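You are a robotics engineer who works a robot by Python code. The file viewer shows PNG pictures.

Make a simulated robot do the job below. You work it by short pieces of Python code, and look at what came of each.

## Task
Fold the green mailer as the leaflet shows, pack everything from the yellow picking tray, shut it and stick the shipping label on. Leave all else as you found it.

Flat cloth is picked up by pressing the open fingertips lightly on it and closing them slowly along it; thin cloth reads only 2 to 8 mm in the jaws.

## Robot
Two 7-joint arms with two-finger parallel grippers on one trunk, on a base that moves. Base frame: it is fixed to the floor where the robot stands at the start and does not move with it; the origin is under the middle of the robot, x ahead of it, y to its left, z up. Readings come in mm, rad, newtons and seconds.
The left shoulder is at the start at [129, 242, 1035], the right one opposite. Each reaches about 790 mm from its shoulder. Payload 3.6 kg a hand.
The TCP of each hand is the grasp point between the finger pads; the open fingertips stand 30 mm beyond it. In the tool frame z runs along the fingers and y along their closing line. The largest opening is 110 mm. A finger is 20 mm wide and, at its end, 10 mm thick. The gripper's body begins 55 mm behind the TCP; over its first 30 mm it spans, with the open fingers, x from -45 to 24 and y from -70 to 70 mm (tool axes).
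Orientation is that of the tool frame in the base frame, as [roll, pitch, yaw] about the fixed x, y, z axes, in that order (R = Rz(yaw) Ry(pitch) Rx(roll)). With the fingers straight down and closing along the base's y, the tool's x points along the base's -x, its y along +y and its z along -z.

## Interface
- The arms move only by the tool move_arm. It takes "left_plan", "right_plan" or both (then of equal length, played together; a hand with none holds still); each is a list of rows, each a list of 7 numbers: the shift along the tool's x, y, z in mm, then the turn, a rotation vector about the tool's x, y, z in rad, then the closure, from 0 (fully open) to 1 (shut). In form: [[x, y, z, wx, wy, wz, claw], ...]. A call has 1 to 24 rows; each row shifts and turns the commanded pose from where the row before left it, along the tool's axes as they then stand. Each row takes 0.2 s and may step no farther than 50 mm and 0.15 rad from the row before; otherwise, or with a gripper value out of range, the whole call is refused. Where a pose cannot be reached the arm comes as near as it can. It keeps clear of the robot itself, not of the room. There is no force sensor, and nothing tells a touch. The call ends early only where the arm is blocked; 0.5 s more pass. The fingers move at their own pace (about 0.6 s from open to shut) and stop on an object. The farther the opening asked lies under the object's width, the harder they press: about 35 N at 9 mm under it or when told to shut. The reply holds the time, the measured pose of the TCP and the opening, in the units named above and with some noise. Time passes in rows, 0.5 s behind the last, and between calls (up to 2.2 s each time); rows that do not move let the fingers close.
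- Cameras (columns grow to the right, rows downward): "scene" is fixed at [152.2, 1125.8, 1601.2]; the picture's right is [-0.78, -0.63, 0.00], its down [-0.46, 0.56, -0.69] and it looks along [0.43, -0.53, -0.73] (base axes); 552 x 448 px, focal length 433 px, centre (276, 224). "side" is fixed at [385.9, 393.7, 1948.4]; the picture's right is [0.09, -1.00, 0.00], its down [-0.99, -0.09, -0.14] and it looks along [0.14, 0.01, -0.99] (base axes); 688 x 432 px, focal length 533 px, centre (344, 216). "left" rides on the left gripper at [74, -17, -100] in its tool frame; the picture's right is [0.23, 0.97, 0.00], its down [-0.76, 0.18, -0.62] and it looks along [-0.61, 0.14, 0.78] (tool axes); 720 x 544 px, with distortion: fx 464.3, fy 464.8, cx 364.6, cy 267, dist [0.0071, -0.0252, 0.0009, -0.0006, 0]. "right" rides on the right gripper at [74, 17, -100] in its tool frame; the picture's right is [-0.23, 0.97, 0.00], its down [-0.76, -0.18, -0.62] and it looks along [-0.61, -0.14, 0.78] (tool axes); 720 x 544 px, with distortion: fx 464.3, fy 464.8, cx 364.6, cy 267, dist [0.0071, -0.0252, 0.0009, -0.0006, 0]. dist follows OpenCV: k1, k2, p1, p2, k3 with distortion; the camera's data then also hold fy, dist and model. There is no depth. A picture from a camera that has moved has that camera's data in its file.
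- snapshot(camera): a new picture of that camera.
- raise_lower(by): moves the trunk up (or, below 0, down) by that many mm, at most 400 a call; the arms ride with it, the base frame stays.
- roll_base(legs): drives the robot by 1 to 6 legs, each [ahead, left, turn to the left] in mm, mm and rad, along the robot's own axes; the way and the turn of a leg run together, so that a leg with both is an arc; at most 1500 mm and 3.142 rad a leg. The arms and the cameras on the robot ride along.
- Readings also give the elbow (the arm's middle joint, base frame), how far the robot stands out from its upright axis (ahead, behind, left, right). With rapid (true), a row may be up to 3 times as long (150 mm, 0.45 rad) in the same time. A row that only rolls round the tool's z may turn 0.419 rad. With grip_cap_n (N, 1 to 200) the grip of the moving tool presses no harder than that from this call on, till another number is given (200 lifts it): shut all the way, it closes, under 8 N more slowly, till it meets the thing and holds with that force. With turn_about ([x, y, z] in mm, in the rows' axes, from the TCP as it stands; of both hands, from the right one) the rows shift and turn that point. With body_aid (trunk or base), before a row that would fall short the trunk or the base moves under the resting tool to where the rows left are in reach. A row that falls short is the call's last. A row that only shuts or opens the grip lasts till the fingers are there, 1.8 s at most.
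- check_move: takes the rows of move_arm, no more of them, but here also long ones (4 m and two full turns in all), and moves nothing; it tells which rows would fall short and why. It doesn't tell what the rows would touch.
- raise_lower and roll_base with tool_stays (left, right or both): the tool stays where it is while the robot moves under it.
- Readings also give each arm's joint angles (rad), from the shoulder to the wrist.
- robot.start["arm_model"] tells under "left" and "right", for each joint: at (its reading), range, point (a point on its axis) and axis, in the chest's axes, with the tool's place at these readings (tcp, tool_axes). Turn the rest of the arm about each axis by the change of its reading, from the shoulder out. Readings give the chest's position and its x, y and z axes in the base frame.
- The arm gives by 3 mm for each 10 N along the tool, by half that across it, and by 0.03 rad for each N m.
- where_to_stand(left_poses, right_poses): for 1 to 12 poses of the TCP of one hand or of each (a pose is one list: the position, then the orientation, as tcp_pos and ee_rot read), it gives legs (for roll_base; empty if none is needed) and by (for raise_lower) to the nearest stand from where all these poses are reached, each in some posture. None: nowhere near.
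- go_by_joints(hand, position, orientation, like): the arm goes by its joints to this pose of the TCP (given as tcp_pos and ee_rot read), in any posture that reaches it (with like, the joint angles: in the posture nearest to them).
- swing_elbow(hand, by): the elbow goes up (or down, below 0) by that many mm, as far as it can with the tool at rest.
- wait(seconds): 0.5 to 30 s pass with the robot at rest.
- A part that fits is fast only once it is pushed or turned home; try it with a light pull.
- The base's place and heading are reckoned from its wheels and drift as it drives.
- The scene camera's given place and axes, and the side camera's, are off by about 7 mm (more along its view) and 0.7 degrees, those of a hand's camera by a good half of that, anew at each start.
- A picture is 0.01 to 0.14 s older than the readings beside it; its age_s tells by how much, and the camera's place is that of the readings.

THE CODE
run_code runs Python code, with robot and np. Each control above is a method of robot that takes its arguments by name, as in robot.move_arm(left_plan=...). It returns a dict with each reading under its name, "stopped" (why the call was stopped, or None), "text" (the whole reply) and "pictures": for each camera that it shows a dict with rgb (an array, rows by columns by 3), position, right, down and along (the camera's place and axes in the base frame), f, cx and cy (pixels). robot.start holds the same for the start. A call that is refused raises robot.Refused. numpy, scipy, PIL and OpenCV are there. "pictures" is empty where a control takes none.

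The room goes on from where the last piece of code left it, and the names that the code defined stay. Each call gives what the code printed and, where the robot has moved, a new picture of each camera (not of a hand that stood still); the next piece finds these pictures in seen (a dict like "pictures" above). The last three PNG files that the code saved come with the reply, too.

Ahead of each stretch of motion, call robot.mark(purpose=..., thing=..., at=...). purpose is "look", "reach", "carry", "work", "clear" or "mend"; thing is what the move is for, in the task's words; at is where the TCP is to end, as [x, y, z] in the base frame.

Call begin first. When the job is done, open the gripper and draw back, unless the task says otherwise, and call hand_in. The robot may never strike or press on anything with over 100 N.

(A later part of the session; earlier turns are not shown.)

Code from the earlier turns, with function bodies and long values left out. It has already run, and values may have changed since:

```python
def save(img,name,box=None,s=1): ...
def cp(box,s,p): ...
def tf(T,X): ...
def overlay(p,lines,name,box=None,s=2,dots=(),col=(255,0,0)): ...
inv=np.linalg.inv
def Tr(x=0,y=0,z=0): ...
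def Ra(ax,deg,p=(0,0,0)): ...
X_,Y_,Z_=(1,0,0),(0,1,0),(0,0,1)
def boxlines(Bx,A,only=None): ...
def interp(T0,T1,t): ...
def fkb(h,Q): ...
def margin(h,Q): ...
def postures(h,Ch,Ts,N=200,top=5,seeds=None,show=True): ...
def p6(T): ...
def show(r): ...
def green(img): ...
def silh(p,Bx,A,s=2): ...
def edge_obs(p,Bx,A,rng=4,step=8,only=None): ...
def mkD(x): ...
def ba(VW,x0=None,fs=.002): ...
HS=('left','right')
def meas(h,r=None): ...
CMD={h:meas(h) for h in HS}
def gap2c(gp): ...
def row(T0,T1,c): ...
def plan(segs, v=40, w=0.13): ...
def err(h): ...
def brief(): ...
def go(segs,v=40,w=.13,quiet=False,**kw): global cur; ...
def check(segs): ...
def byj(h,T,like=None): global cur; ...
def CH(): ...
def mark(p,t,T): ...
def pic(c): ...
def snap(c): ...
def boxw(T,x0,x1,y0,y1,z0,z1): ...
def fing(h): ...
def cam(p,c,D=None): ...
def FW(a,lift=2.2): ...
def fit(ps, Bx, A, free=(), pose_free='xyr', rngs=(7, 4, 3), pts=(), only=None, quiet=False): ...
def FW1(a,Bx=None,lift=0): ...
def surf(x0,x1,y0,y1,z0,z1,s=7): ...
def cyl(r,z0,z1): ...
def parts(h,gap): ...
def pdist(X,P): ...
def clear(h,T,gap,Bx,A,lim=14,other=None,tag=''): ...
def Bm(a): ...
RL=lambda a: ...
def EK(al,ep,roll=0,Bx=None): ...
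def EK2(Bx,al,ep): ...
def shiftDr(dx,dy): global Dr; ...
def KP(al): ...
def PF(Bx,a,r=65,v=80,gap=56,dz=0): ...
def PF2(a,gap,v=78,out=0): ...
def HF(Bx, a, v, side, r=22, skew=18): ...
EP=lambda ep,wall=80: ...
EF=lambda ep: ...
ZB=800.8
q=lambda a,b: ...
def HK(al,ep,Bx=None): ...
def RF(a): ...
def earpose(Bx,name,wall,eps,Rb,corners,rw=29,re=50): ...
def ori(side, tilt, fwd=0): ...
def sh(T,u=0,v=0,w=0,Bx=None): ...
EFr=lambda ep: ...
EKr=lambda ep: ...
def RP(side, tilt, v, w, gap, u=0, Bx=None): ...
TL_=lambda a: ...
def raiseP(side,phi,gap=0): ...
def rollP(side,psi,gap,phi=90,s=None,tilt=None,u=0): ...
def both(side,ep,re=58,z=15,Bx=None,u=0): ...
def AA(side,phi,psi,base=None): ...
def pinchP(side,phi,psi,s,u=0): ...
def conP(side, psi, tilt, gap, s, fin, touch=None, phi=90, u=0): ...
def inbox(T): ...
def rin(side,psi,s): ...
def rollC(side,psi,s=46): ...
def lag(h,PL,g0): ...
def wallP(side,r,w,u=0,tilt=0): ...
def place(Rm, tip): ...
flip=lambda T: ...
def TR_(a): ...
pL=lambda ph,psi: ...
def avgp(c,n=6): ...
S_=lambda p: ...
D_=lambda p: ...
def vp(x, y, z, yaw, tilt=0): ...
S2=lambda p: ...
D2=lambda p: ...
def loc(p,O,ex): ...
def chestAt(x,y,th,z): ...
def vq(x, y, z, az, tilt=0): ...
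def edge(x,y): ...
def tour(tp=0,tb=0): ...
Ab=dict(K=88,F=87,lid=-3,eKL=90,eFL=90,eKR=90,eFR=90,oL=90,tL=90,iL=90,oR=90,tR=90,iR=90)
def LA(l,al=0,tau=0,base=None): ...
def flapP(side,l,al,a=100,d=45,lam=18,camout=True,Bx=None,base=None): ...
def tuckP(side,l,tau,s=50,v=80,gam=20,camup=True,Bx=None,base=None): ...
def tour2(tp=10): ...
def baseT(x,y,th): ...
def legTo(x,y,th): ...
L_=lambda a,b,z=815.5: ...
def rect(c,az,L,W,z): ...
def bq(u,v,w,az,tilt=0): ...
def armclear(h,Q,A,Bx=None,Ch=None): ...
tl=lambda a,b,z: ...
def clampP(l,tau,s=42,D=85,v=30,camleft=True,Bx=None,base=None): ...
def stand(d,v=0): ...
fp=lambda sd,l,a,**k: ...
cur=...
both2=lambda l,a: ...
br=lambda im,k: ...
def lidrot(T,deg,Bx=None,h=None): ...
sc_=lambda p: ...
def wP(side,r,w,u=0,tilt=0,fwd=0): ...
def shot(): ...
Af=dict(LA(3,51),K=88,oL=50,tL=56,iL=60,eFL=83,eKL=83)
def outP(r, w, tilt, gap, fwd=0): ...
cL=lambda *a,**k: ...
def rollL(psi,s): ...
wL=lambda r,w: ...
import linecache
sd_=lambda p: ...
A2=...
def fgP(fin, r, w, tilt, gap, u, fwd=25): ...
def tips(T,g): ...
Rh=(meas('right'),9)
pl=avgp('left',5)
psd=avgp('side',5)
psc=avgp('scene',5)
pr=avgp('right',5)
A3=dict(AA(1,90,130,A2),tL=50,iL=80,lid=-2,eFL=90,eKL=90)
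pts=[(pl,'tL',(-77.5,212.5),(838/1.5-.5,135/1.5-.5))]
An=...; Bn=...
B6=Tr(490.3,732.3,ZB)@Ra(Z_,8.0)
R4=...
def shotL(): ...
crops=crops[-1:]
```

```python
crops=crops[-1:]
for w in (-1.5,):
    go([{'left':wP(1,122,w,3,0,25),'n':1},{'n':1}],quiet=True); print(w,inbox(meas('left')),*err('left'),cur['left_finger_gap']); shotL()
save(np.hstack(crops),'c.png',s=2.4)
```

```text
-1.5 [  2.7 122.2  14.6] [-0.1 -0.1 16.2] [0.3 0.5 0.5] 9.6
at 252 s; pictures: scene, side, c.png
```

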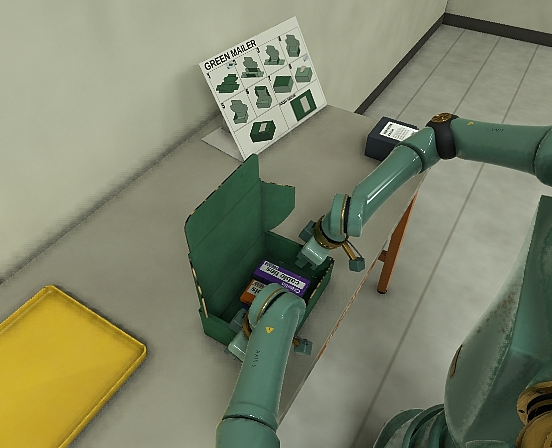

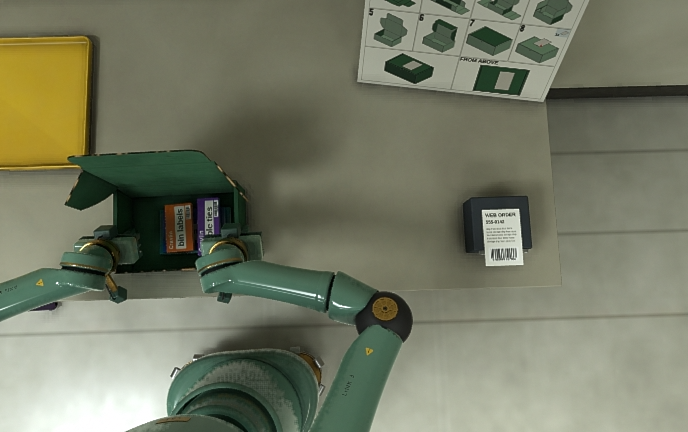

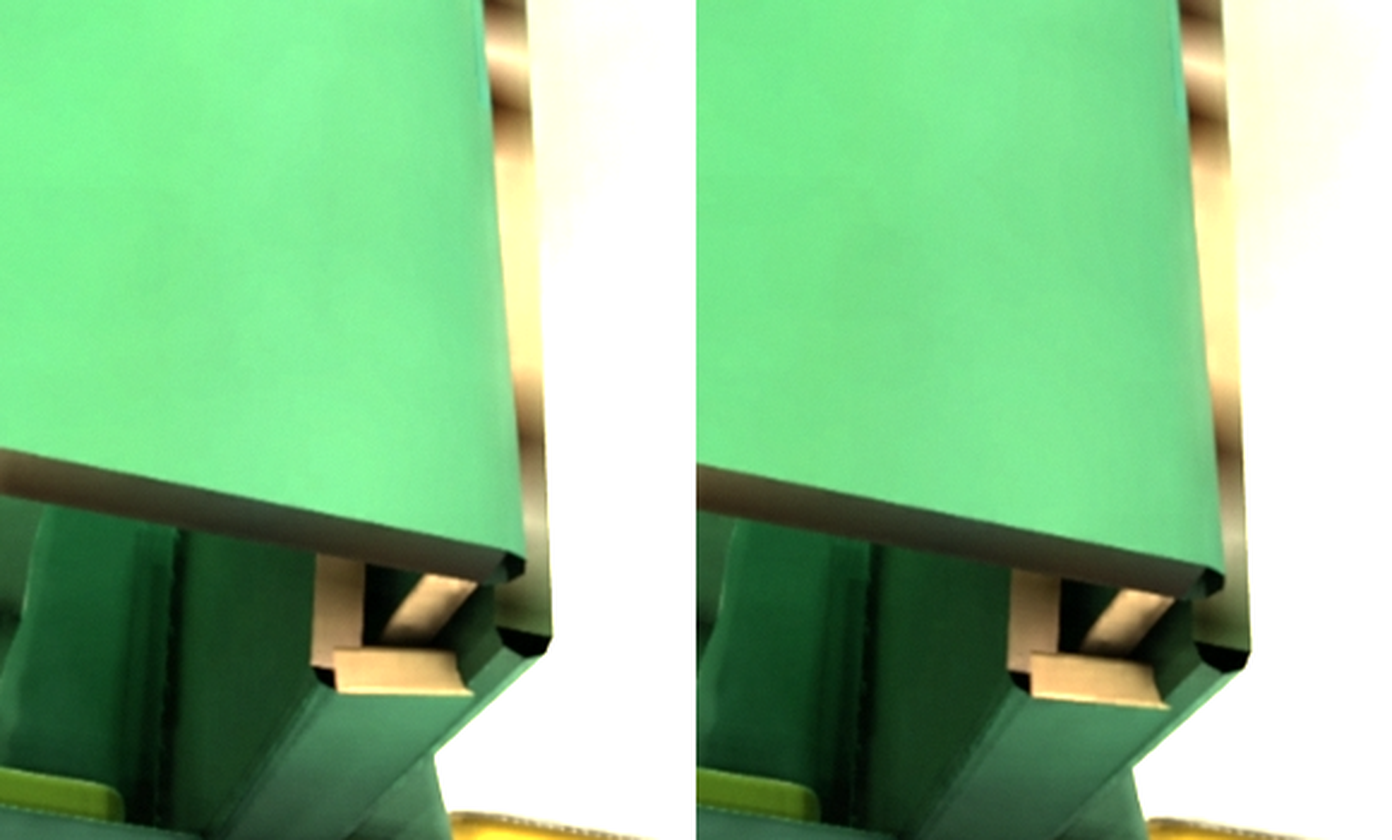

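```python
pl=avgp('left',6); pr=avgp('right',6)
save(br(pl['rgb'],3),'c.png',box=(380,210,520,320),s=8)
save(br(pr['rgb'],3),'b.png',box=(200,140,340,250),s=8)
psc=avgp('scene',8); save(br(psc['rgb'],2.2),'a.png',box=(240,215,345,320),s=9)
```

```text
at 252 s; pictures: c.png, b.png, a.png
```

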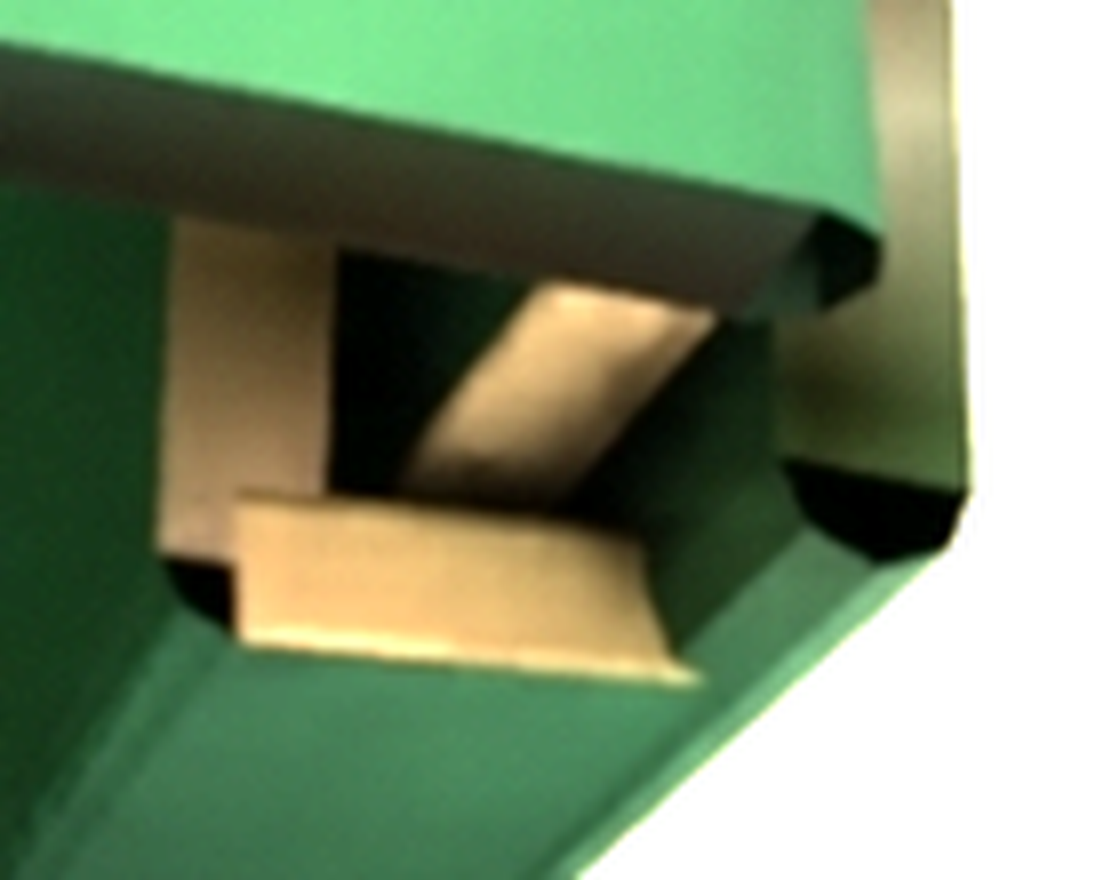

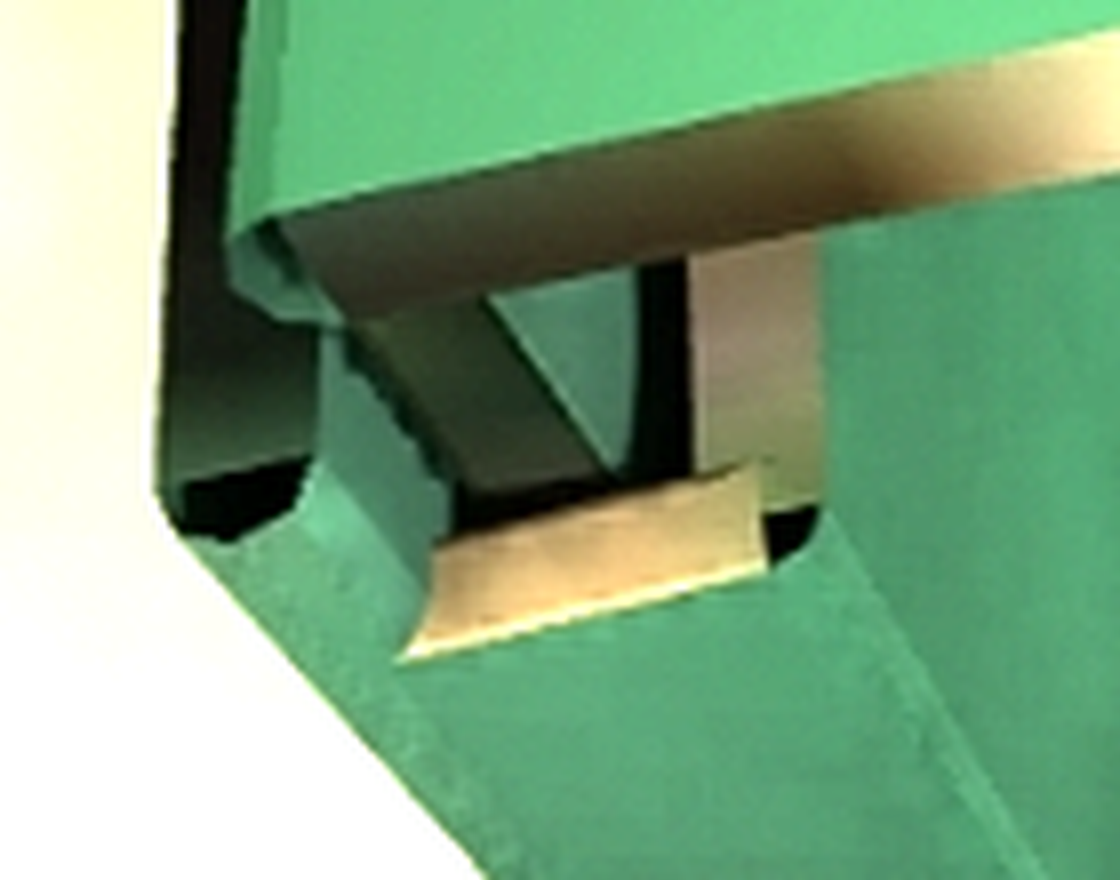

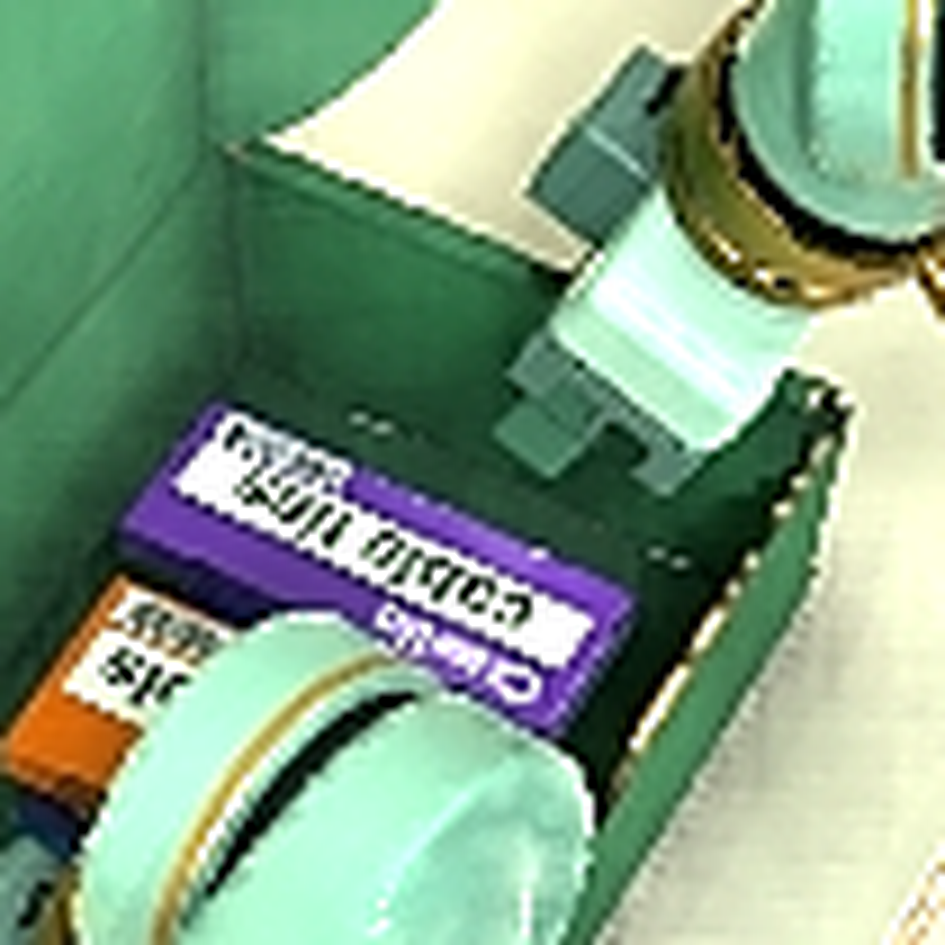

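```python
go([{'lg':15,'left':wP(1,122.3,0,3,0,25),'n':1},{'n':1}],quiet=True); print(inbox(meas('left')),*err('left'),cur['left_finger_gap'])
pl=avgp('left',6)
save(br(pl['rgb'],3),'c.png',box=(380,210,520,320),s=8)
```

```text
[  1.8 120.5  13.3] [-0.3 -1.4 13.6] [-0.9  1.5 -0.4] 14.5
at 252 s; pictures: scene, left, side, c.png
```

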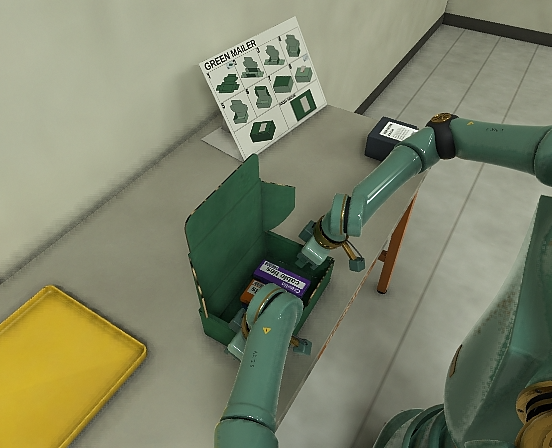

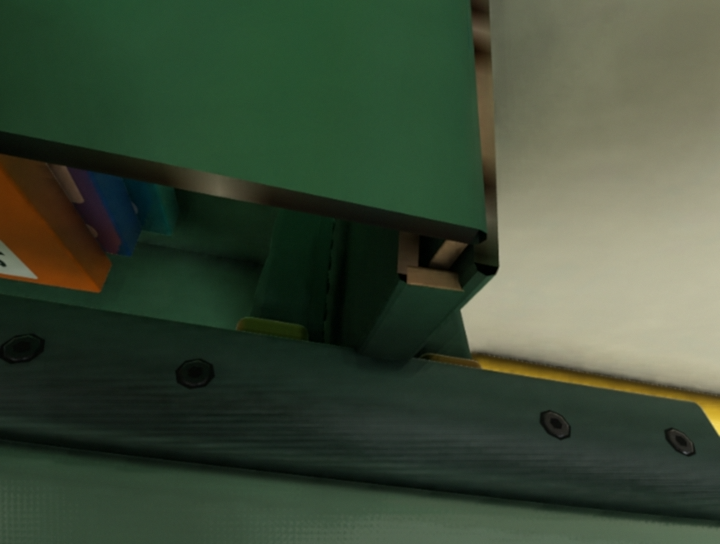

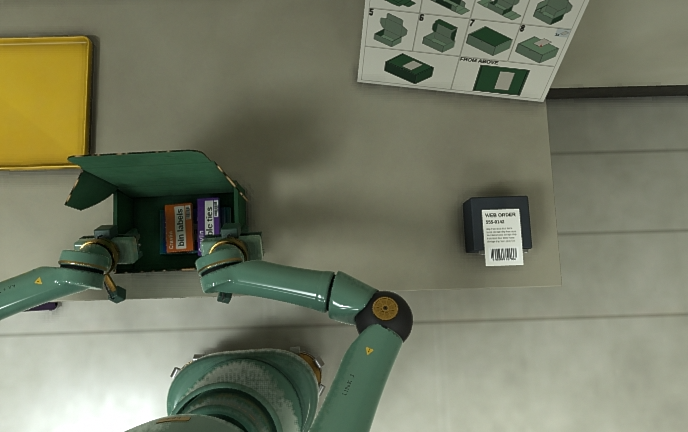

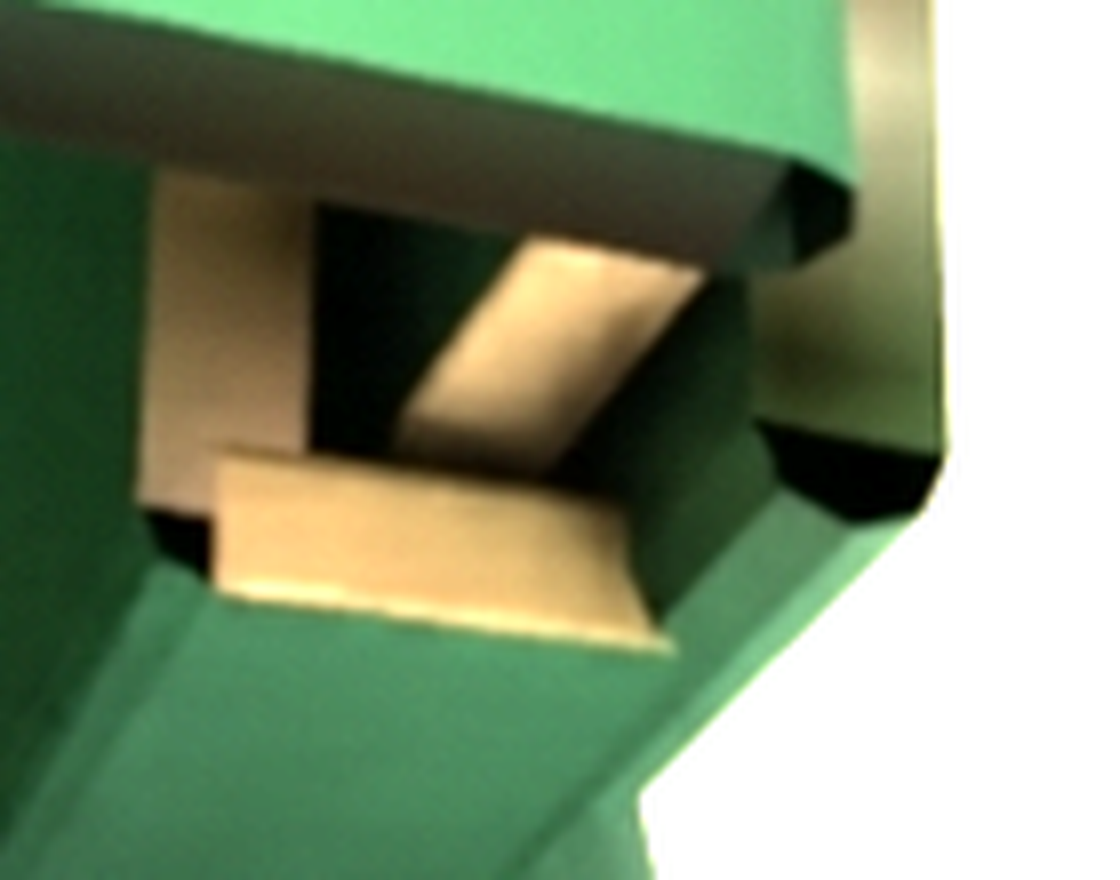

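```python
C0=CMD['left'].copy()
rock=lambda a,w=0: sh(B6@Ra(X_,a,(0,119,69.5))@inv(B6)@C0,w=w)
clear('left',sh(rock(9),w=12),32,B6,dict(AA(1,90,180,Af),dL=62,lid=1,K=86.5,eFL=90,eKL=90),12,Rh,str(tips(rock(9),32)))
go([{'lg':33,'n':1},{'left':rock(9,0),'n':2},{'n':1}],quiet=True); print(inbox(meas('left')),*err('left'),cur['left_finger_gap'])
pl=avgp('left',6)
save(br(pl['rgb'],3),'c.png',box=(380,190,520,320),s=8)
```

```text
[[3.0, 117.3, -1.1], [3.0, 148.9, 3.9]] f-/table 7, f-/base 5, f-/eFL 5, f-/eKL 5, f-/oL 6, f-/tL 11, f-/iL 0, body/eFL 1, body/oL 1, body/tL 0, body/iL 1, hands 101
[  0.1 130.7  12.4] [-2.  -2.1 11.4] [-1.2  1.3 -0.4] 33.6
at 254 s; pictures: scene, left, side, c.png
```

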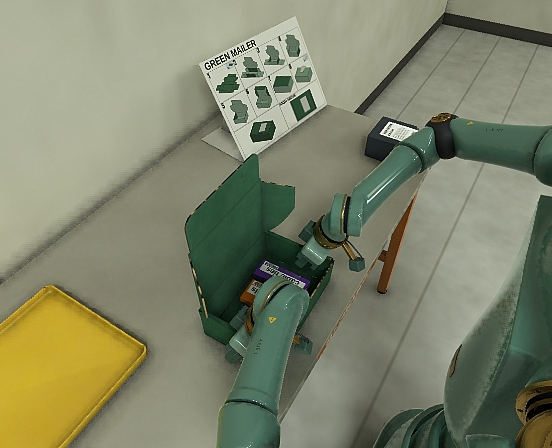

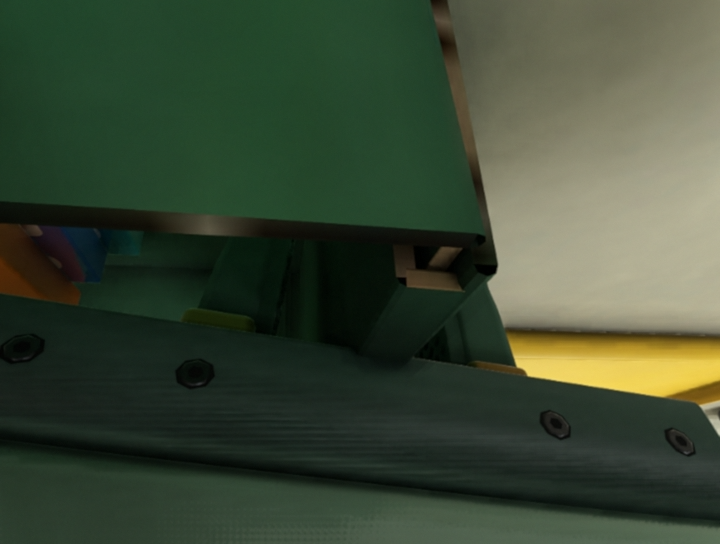

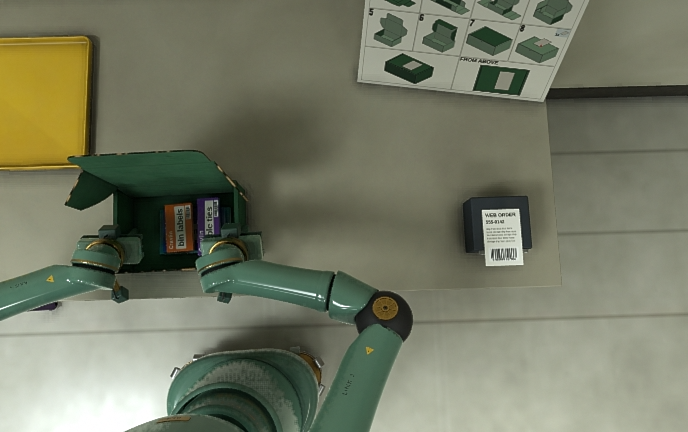

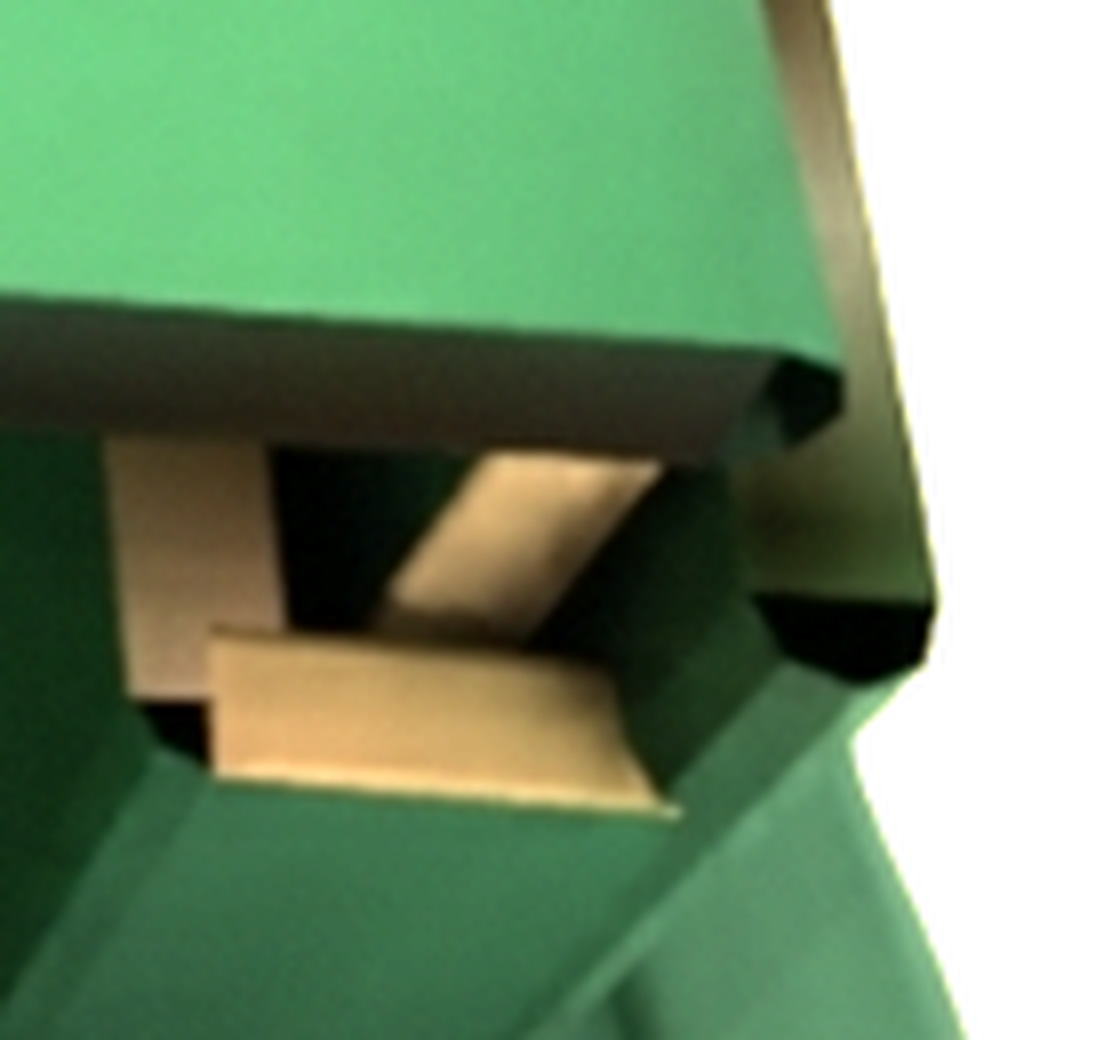

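```python
go([{'left':rock(9,-3),'n':1},{'n':1},{'left':rock(6,14),'n':1},{'left':wP(1,124,30,1,-2,25),'n':1}],quiet=True); print(inbox(meas('left')),*err('left'),cur['left_finger_gap'])
pl=avgp('left',6)
save(br(pl['rgb'],3),'c.png',box=(370,110,530,270),s=7)
```

```text
[ -1.4 122.2  29.4] [-2.1 -2.1 -0.6] [ 0.2  0.1 -0.1] 33.6
at 255 s; pictures: scene, right, left, side, c.png
```

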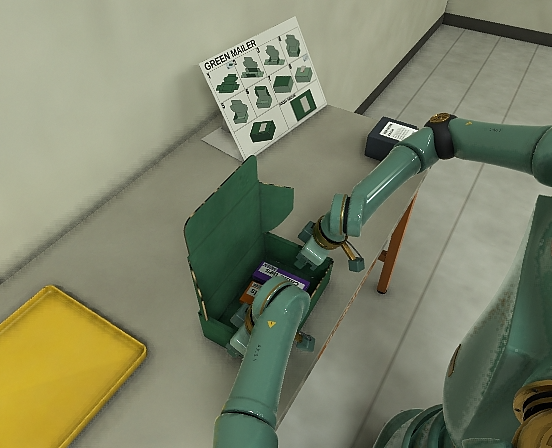

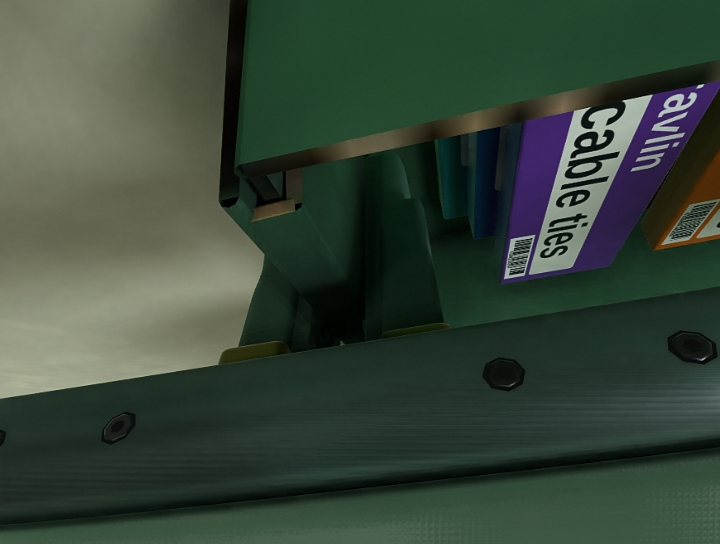

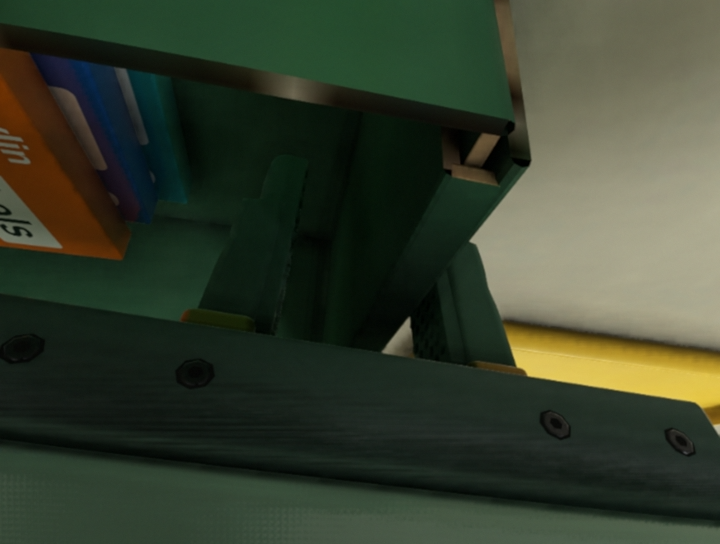

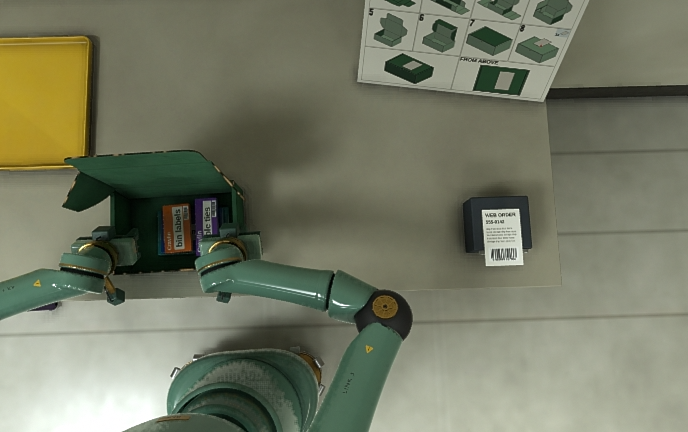

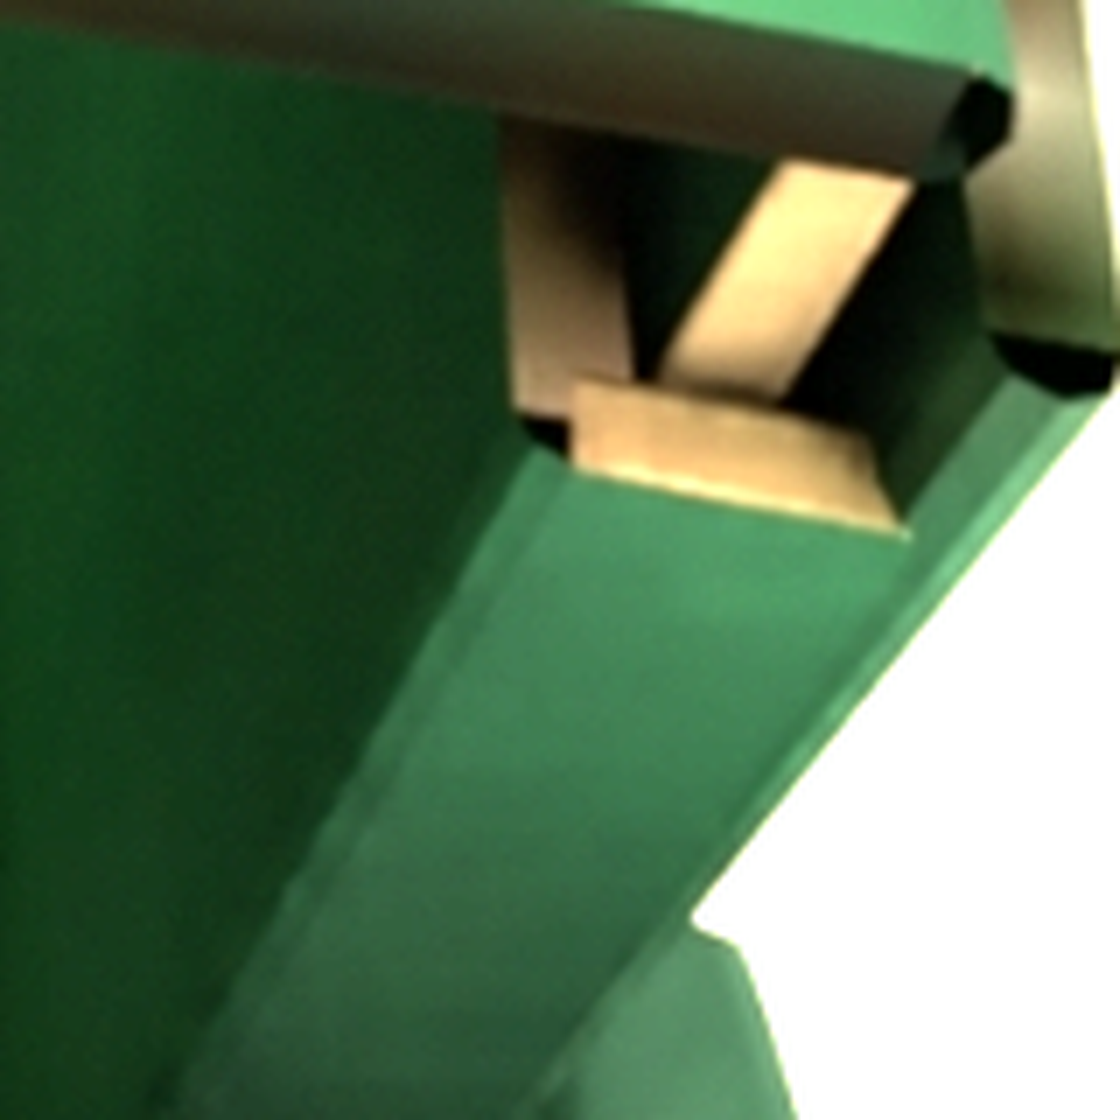

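```python
pl=avgp('left',5); psd=avgp('side',6); psc=avgp('scene',6); pr=avgp('right',5)
A4=dict(AA(1,90,180,An),F=87,eFL=90,eKL=90)
lc=lambda p: cp((370,110),7,p); 
pts=[(pl,'tL',(-77.5,212.5),lc((572,420))),(pr,'tR',(-77.5,-212.5),(294.5,204.5))]
Bn,An=fit([psd,psc],B6,A4,free=('K','lid','dL','dR'),rngs=(9,5,3),only=['base','F','K','lid','tuck','oL','tL','oR','tR','dL','dR'])
Bn2,An2=fit([psd,psc],Bn,An,free=('K','lid','dL','dR'),rngs=(5,3),only=['base','F','K','lid','tuck','oL','tL','oR','tR','dL','dR'],pts=pts)
overlay(dict(pl,rgb=br(pl['rgb'],1.8)),boxlines(Bn2,An2),'c.png',s=1.5)
overlay(dict(psc,rgb=br(psc['rgb'],1.5)),boxlines(Bn2,An2),'b.png',box=(170,140,370,380),s=5)
overlay(dict(psd,rgb=br(psd['rgb'],1.5)),boxlines(Bn2,An2),'a.png',box=(50,135,280,305),s=5)
for h in HS: X=inv(Bn2)@meas(h); print(h,X[:3,3]+30*X[:3,2])
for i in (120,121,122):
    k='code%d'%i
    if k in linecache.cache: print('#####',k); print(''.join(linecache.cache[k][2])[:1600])
```

```text
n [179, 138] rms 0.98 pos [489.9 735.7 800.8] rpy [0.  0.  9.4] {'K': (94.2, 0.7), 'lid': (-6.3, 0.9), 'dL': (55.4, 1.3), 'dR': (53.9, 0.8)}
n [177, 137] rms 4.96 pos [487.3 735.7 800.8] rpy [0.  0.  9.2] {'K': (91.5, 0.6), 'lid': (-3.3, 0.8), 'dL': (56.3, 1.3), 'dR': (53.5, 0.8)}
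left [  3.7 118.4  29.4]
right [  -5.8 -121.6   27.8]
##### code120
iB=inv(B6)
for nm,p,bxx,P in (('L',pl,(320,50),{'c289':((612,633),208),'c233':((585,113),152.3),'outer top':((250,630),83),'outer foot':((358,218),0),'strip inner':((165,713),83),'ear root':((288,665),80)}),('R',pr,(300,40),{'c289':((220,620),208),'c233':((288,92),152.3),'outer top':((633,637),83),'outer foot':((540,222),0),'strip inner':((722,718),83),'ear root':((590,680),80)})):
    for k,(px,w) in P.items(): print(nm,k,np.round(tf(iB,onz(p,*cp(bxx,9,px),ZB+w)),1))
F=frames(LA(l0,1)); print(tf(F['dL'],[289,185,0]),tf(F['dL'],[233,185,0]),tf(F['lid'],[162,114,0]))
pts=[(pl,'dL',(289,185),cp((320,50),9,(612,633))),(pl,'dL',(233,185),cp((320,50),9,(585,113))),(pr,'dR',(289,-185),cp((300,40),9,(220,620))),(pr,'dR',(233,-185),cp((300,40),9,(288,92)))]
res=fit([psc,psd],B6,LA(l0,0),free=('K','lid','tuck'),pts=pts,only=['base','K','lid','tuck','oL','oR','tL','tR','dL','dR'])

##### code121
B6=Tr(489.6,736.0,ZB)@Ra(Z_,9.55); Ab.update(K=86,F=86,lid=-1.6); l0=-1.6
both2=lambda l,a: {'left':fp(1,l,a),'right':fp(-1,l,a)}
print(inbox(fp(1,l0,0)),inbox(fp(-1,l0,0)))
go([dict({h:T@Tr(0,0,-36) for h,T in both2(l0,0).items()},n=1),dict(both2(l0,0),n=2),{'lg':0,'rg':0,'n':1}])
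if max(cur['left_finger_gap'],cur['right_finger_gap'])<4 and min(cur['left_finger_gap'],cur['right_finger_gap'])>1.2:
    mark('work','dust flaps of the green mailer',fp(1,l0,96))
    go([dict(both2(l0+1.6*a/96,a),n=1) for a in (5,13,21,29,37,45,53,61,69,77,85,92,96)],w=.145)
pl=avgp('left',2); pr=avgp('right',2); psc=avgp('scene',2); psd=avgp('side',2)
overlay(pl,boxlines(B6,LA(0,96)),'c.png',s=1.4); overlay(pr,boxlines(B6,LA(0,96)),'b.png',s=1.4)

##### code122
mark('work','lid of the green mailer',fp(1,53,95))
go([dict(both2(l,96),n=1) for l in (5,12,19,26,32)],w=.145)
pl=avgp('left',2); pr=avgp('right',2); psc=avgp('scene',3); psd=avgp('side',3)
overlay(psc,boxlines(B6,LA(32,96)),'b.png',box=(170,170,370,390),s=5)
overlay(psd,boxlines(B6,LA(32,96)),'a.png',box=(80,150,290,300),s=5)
at 255 s; pictures: c.png, b.png, a.png
```

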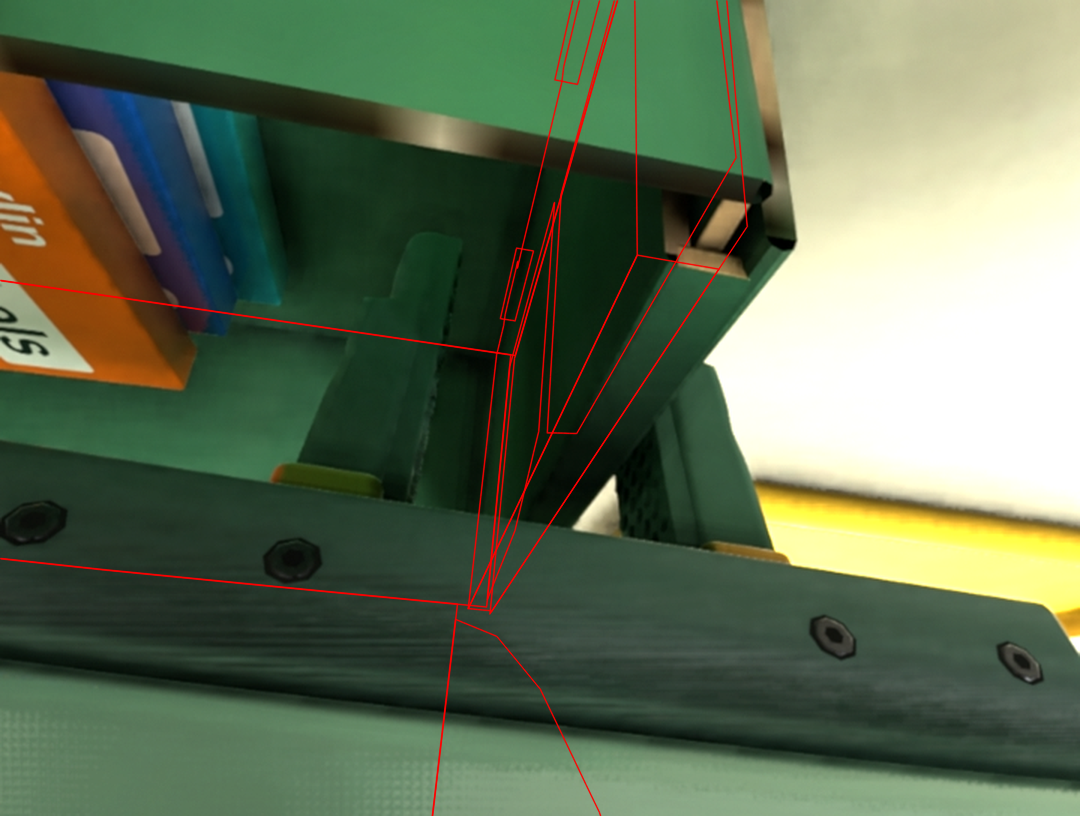

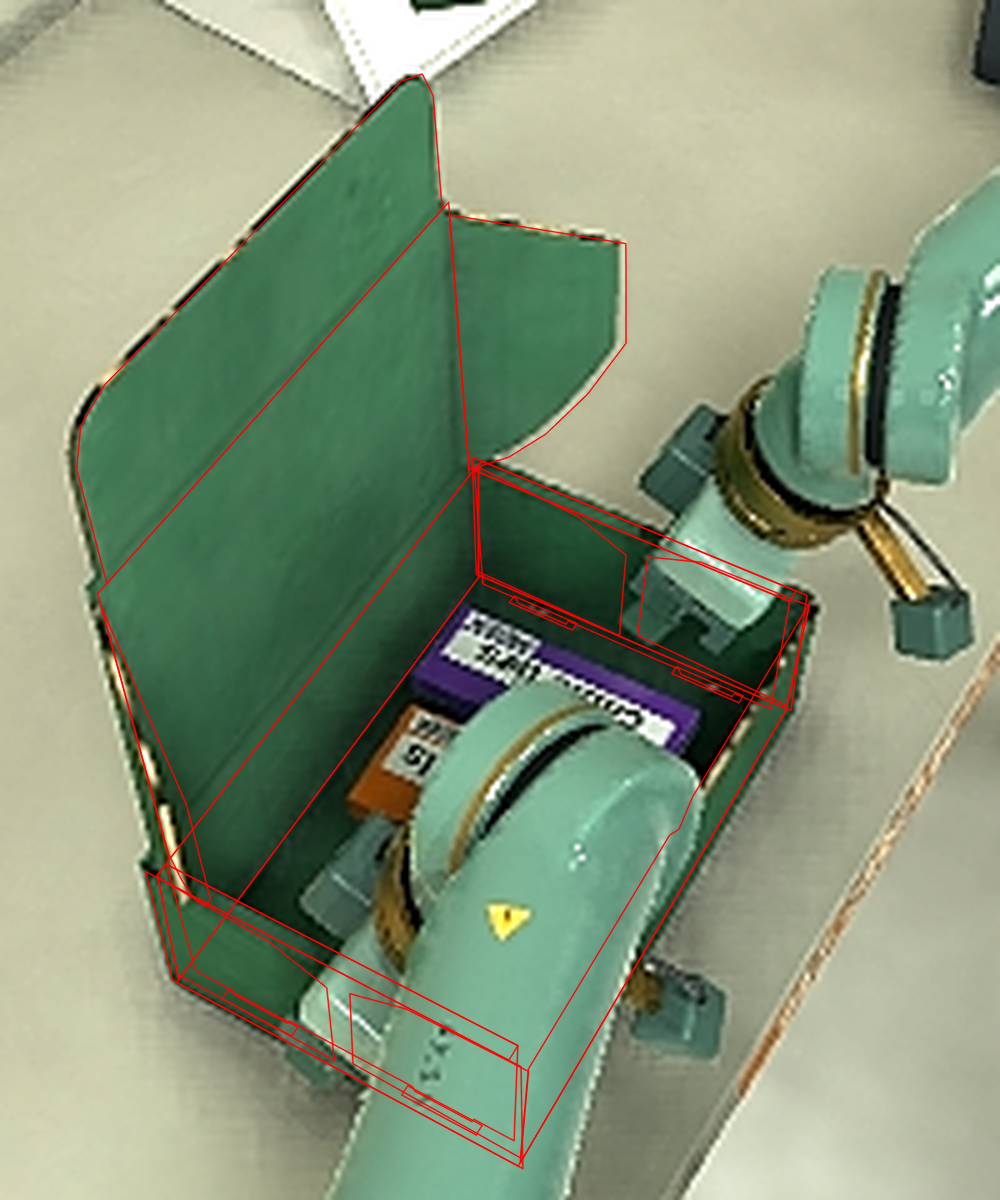

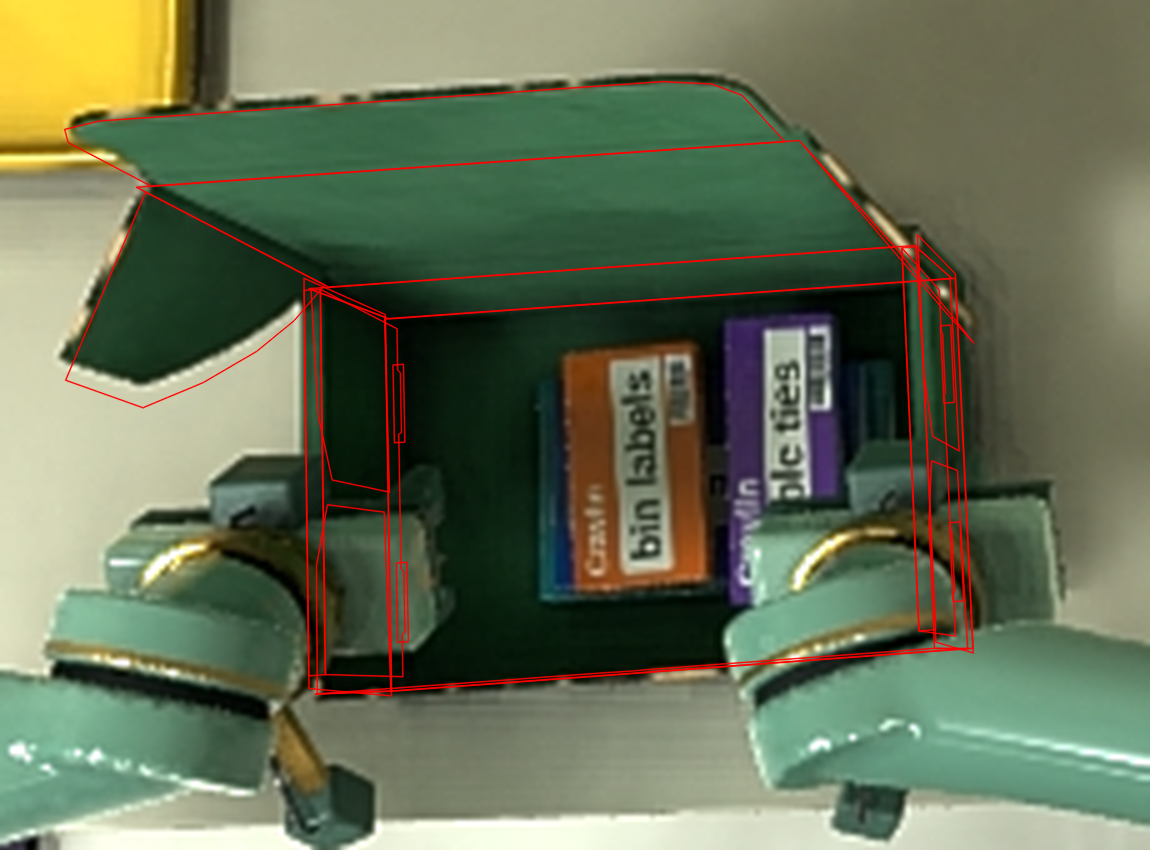

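```python
B6=Tr(487.8,735.6,ZB)@Ra(Z_,9.3); Ab.update(K=87.5,F=86.5,lid=.5); l0=.5; a0=54
A0=LA(l0,a0)
pre={h:T@Tr(0,0,-50) for h,T in both2(l0,a0).items()}
S={'left':1,'right':-1}
W1={'left':place(CMD['left'],[-28,121,98]),'right':place(CMD['right'],[-34,-122,98])}
W2={h:place(interp(CMD[h],pre[h],.55),[-28,S[h]*148,186]) for h in HS}
W3={h:place(interp(CMD[h],pre[h],.9),[8,S[h]*158,236]) for h in HS}
for h in HS:
    L=[CMD[h],W1[h],W2[h],W3[h],pre[h]]
    for a,b in zip(L[:-1],L[1:]):
        for f in (.5,1): T=interp(a,b,f); clear(h,T,30,B6,A0,20,None,h+str(inbox(T)))
for l,a in ((0,110),(25,110),(52,110)):
    P=both2(l,a); clear('left',P['left'],3,B6,LA(l,a),16,(P['right'],3),'l %d %s'%(l,inbox(P['left'])))
r=check([W1,W2,W3,pre,both2(l0,a0),both2(1,110),both2(25,110),both2(52,110),both2(58,110)])
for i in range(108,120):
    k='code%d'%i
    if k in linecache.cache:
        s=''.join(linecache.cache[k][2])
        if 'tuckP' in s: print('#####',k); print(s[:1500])
```

```text
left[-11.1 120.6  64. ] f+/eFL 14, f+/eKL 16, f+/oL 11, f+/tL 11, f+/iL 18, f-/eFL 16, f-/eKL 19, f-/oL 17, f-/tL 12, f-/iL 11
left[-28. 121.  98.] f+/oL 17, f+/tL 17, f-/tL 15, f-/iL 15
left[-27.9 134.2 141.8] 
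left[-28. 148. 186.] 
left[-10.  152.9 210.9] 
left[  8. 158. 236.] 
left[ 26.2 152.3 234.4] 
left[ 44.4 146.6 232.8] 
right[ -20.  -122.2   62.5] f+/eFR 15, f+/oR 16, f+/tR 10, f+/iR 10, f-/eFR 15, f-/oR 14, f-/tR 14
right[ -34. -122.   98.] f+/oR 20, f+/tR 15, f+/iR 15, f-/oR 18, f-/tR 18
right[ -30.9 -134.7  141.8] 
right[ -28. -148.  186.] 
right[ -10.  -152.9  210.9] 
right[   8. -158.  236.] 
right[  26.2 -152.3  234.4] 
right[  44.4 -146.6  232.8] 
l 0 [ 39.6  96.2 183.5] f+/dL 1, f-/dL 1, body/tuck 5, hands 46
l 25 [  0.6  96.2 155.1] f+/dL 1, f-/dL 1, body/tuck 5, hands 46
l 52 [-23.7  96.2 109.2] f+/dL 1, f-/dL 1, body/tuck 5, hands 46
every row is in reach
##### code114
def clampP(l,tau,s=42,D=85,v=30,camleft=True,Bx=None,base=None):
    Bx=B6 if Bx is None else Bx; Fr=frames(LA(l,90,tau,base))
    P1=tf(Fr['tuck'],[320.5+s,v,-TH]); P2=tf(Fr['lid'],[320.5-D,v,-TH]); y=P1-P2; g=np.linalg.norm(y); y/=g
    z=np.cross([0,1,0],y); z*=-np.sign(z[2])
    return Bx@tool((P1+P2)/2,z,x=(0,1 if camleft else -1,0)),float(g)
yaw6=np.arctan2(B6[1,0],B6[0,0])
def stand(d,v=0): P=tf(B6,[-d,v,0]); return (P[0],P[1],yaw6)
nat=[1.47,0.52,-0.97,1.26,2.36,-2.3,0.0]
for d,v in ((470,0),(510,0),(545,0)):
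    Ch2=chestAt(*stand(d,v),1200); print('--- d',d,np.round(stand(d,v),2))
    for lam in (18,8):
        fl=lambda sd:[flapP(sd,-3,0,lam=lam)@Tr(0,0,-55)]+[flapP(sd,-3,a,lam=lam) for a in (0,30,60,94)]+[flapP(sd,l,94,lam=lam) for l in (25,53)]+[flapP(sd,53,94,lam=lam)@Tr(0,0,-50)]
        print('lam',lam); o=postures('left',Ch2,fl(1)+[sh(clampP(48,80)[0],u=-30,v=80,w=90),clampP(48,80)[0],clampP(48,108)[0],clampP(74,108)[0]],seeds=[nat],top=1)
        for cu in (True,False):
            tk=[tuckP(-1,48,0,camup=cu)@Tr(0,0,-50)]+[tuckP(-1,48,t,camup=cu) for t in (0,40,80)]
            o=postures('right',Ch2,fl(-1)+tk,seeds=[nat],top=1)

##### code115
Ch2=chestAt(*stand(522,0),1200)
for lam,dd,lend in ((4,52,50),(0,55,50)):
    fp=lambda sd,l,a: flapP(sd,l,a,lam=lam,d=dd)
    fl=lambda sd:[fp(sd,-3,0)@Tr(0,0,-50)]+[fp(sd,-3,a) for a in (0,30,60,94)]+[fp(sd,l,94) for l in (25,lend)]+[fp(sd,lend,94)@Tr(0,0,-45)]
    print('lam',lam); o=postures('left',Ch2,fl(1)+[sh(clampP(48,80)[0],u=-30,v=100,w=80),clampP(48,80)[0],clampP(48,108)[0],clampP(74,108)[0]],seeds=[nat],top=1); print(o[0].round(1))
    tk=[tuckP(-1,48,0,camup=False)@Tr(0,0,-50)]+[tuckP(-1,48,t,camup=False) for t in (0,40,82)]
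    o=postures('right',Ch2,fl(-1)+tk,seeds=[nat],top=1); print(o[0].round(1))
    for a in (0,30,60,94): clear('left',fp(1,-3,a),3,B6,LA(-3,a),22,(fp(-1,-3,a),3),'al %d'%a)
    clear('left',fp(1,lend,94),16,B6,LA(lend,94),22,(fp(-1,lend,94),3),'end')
at 255 s; pictures: scene, side
```

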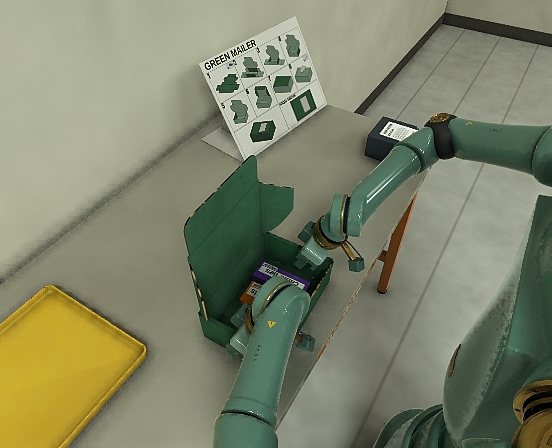

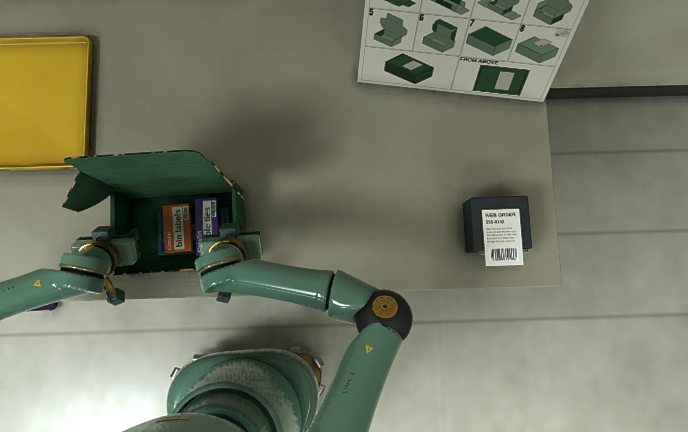

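```python
fp=lambda sd,l,a,**k: flapP(sd,l,a,lam=7,d=52,**k)
pre={h:T@Tr(0,0,-48) for h,T in both2(l0,a0).items()}
W3={h:place(interp(CMD[h],pre[h],.9),[10,S[h]*157,232]) for h in HS}
r=check([W1,W2,W3,pre,both2(l0,a0),both2(1,109),both2(25,109),both2(54,109)])
P=both2(30,109); clear('left',P['left'],3,B6,LA(30,109),16,(P['right'],3))
if 'every row' in r['text']:
    mark('reach','dust flaps of the green mailer',pre['left'])
    go([{'rg':30,'n':1},dict(W1,lg=30),W2,W3,pre],v=42,w=.14)
pl=avgp('left',3); pr=avgp('right',3); psc=avgp('scene',4); psd=avgp('side',4)
overlay(dict(pl,rgb=br(pl['rgb'],2)),boxlines(B6,A0),'c.png',s=1.5); overlay(dict(pr,rgb=br(pr['rgb'],2)),boxlines(B6,A0),'b.png',s=1.5)
```

```text
every row is in reach
 f+/dL 2, f-/dL 1, body/tuck 10, hands 46
rows 9
t 257.7 stopped: None chest z 1200.9
  left [ 502.4  887.9 1060.1] err [-1.1 -2.5 -1.2] [ 0.   0.2 -0.2] gap 30.2 q [1.68, 0.52, -1.36, 1.48, 2.21, -2.05, 1.0] elb [ 264. 1085. 1194.]
  right [ 550.3  593.9 1059.3] err [-1.7 -0.1 -2. ] [0.2 0.2 0.3] gap 29.6 q [1.67, 0.54, -1.36, 1.49, 2.21, -2.05, 1.0] elb [ 385.  346. 1194.]
at 258 s; pictures: scene, right, left, side, c.png, b.png
```

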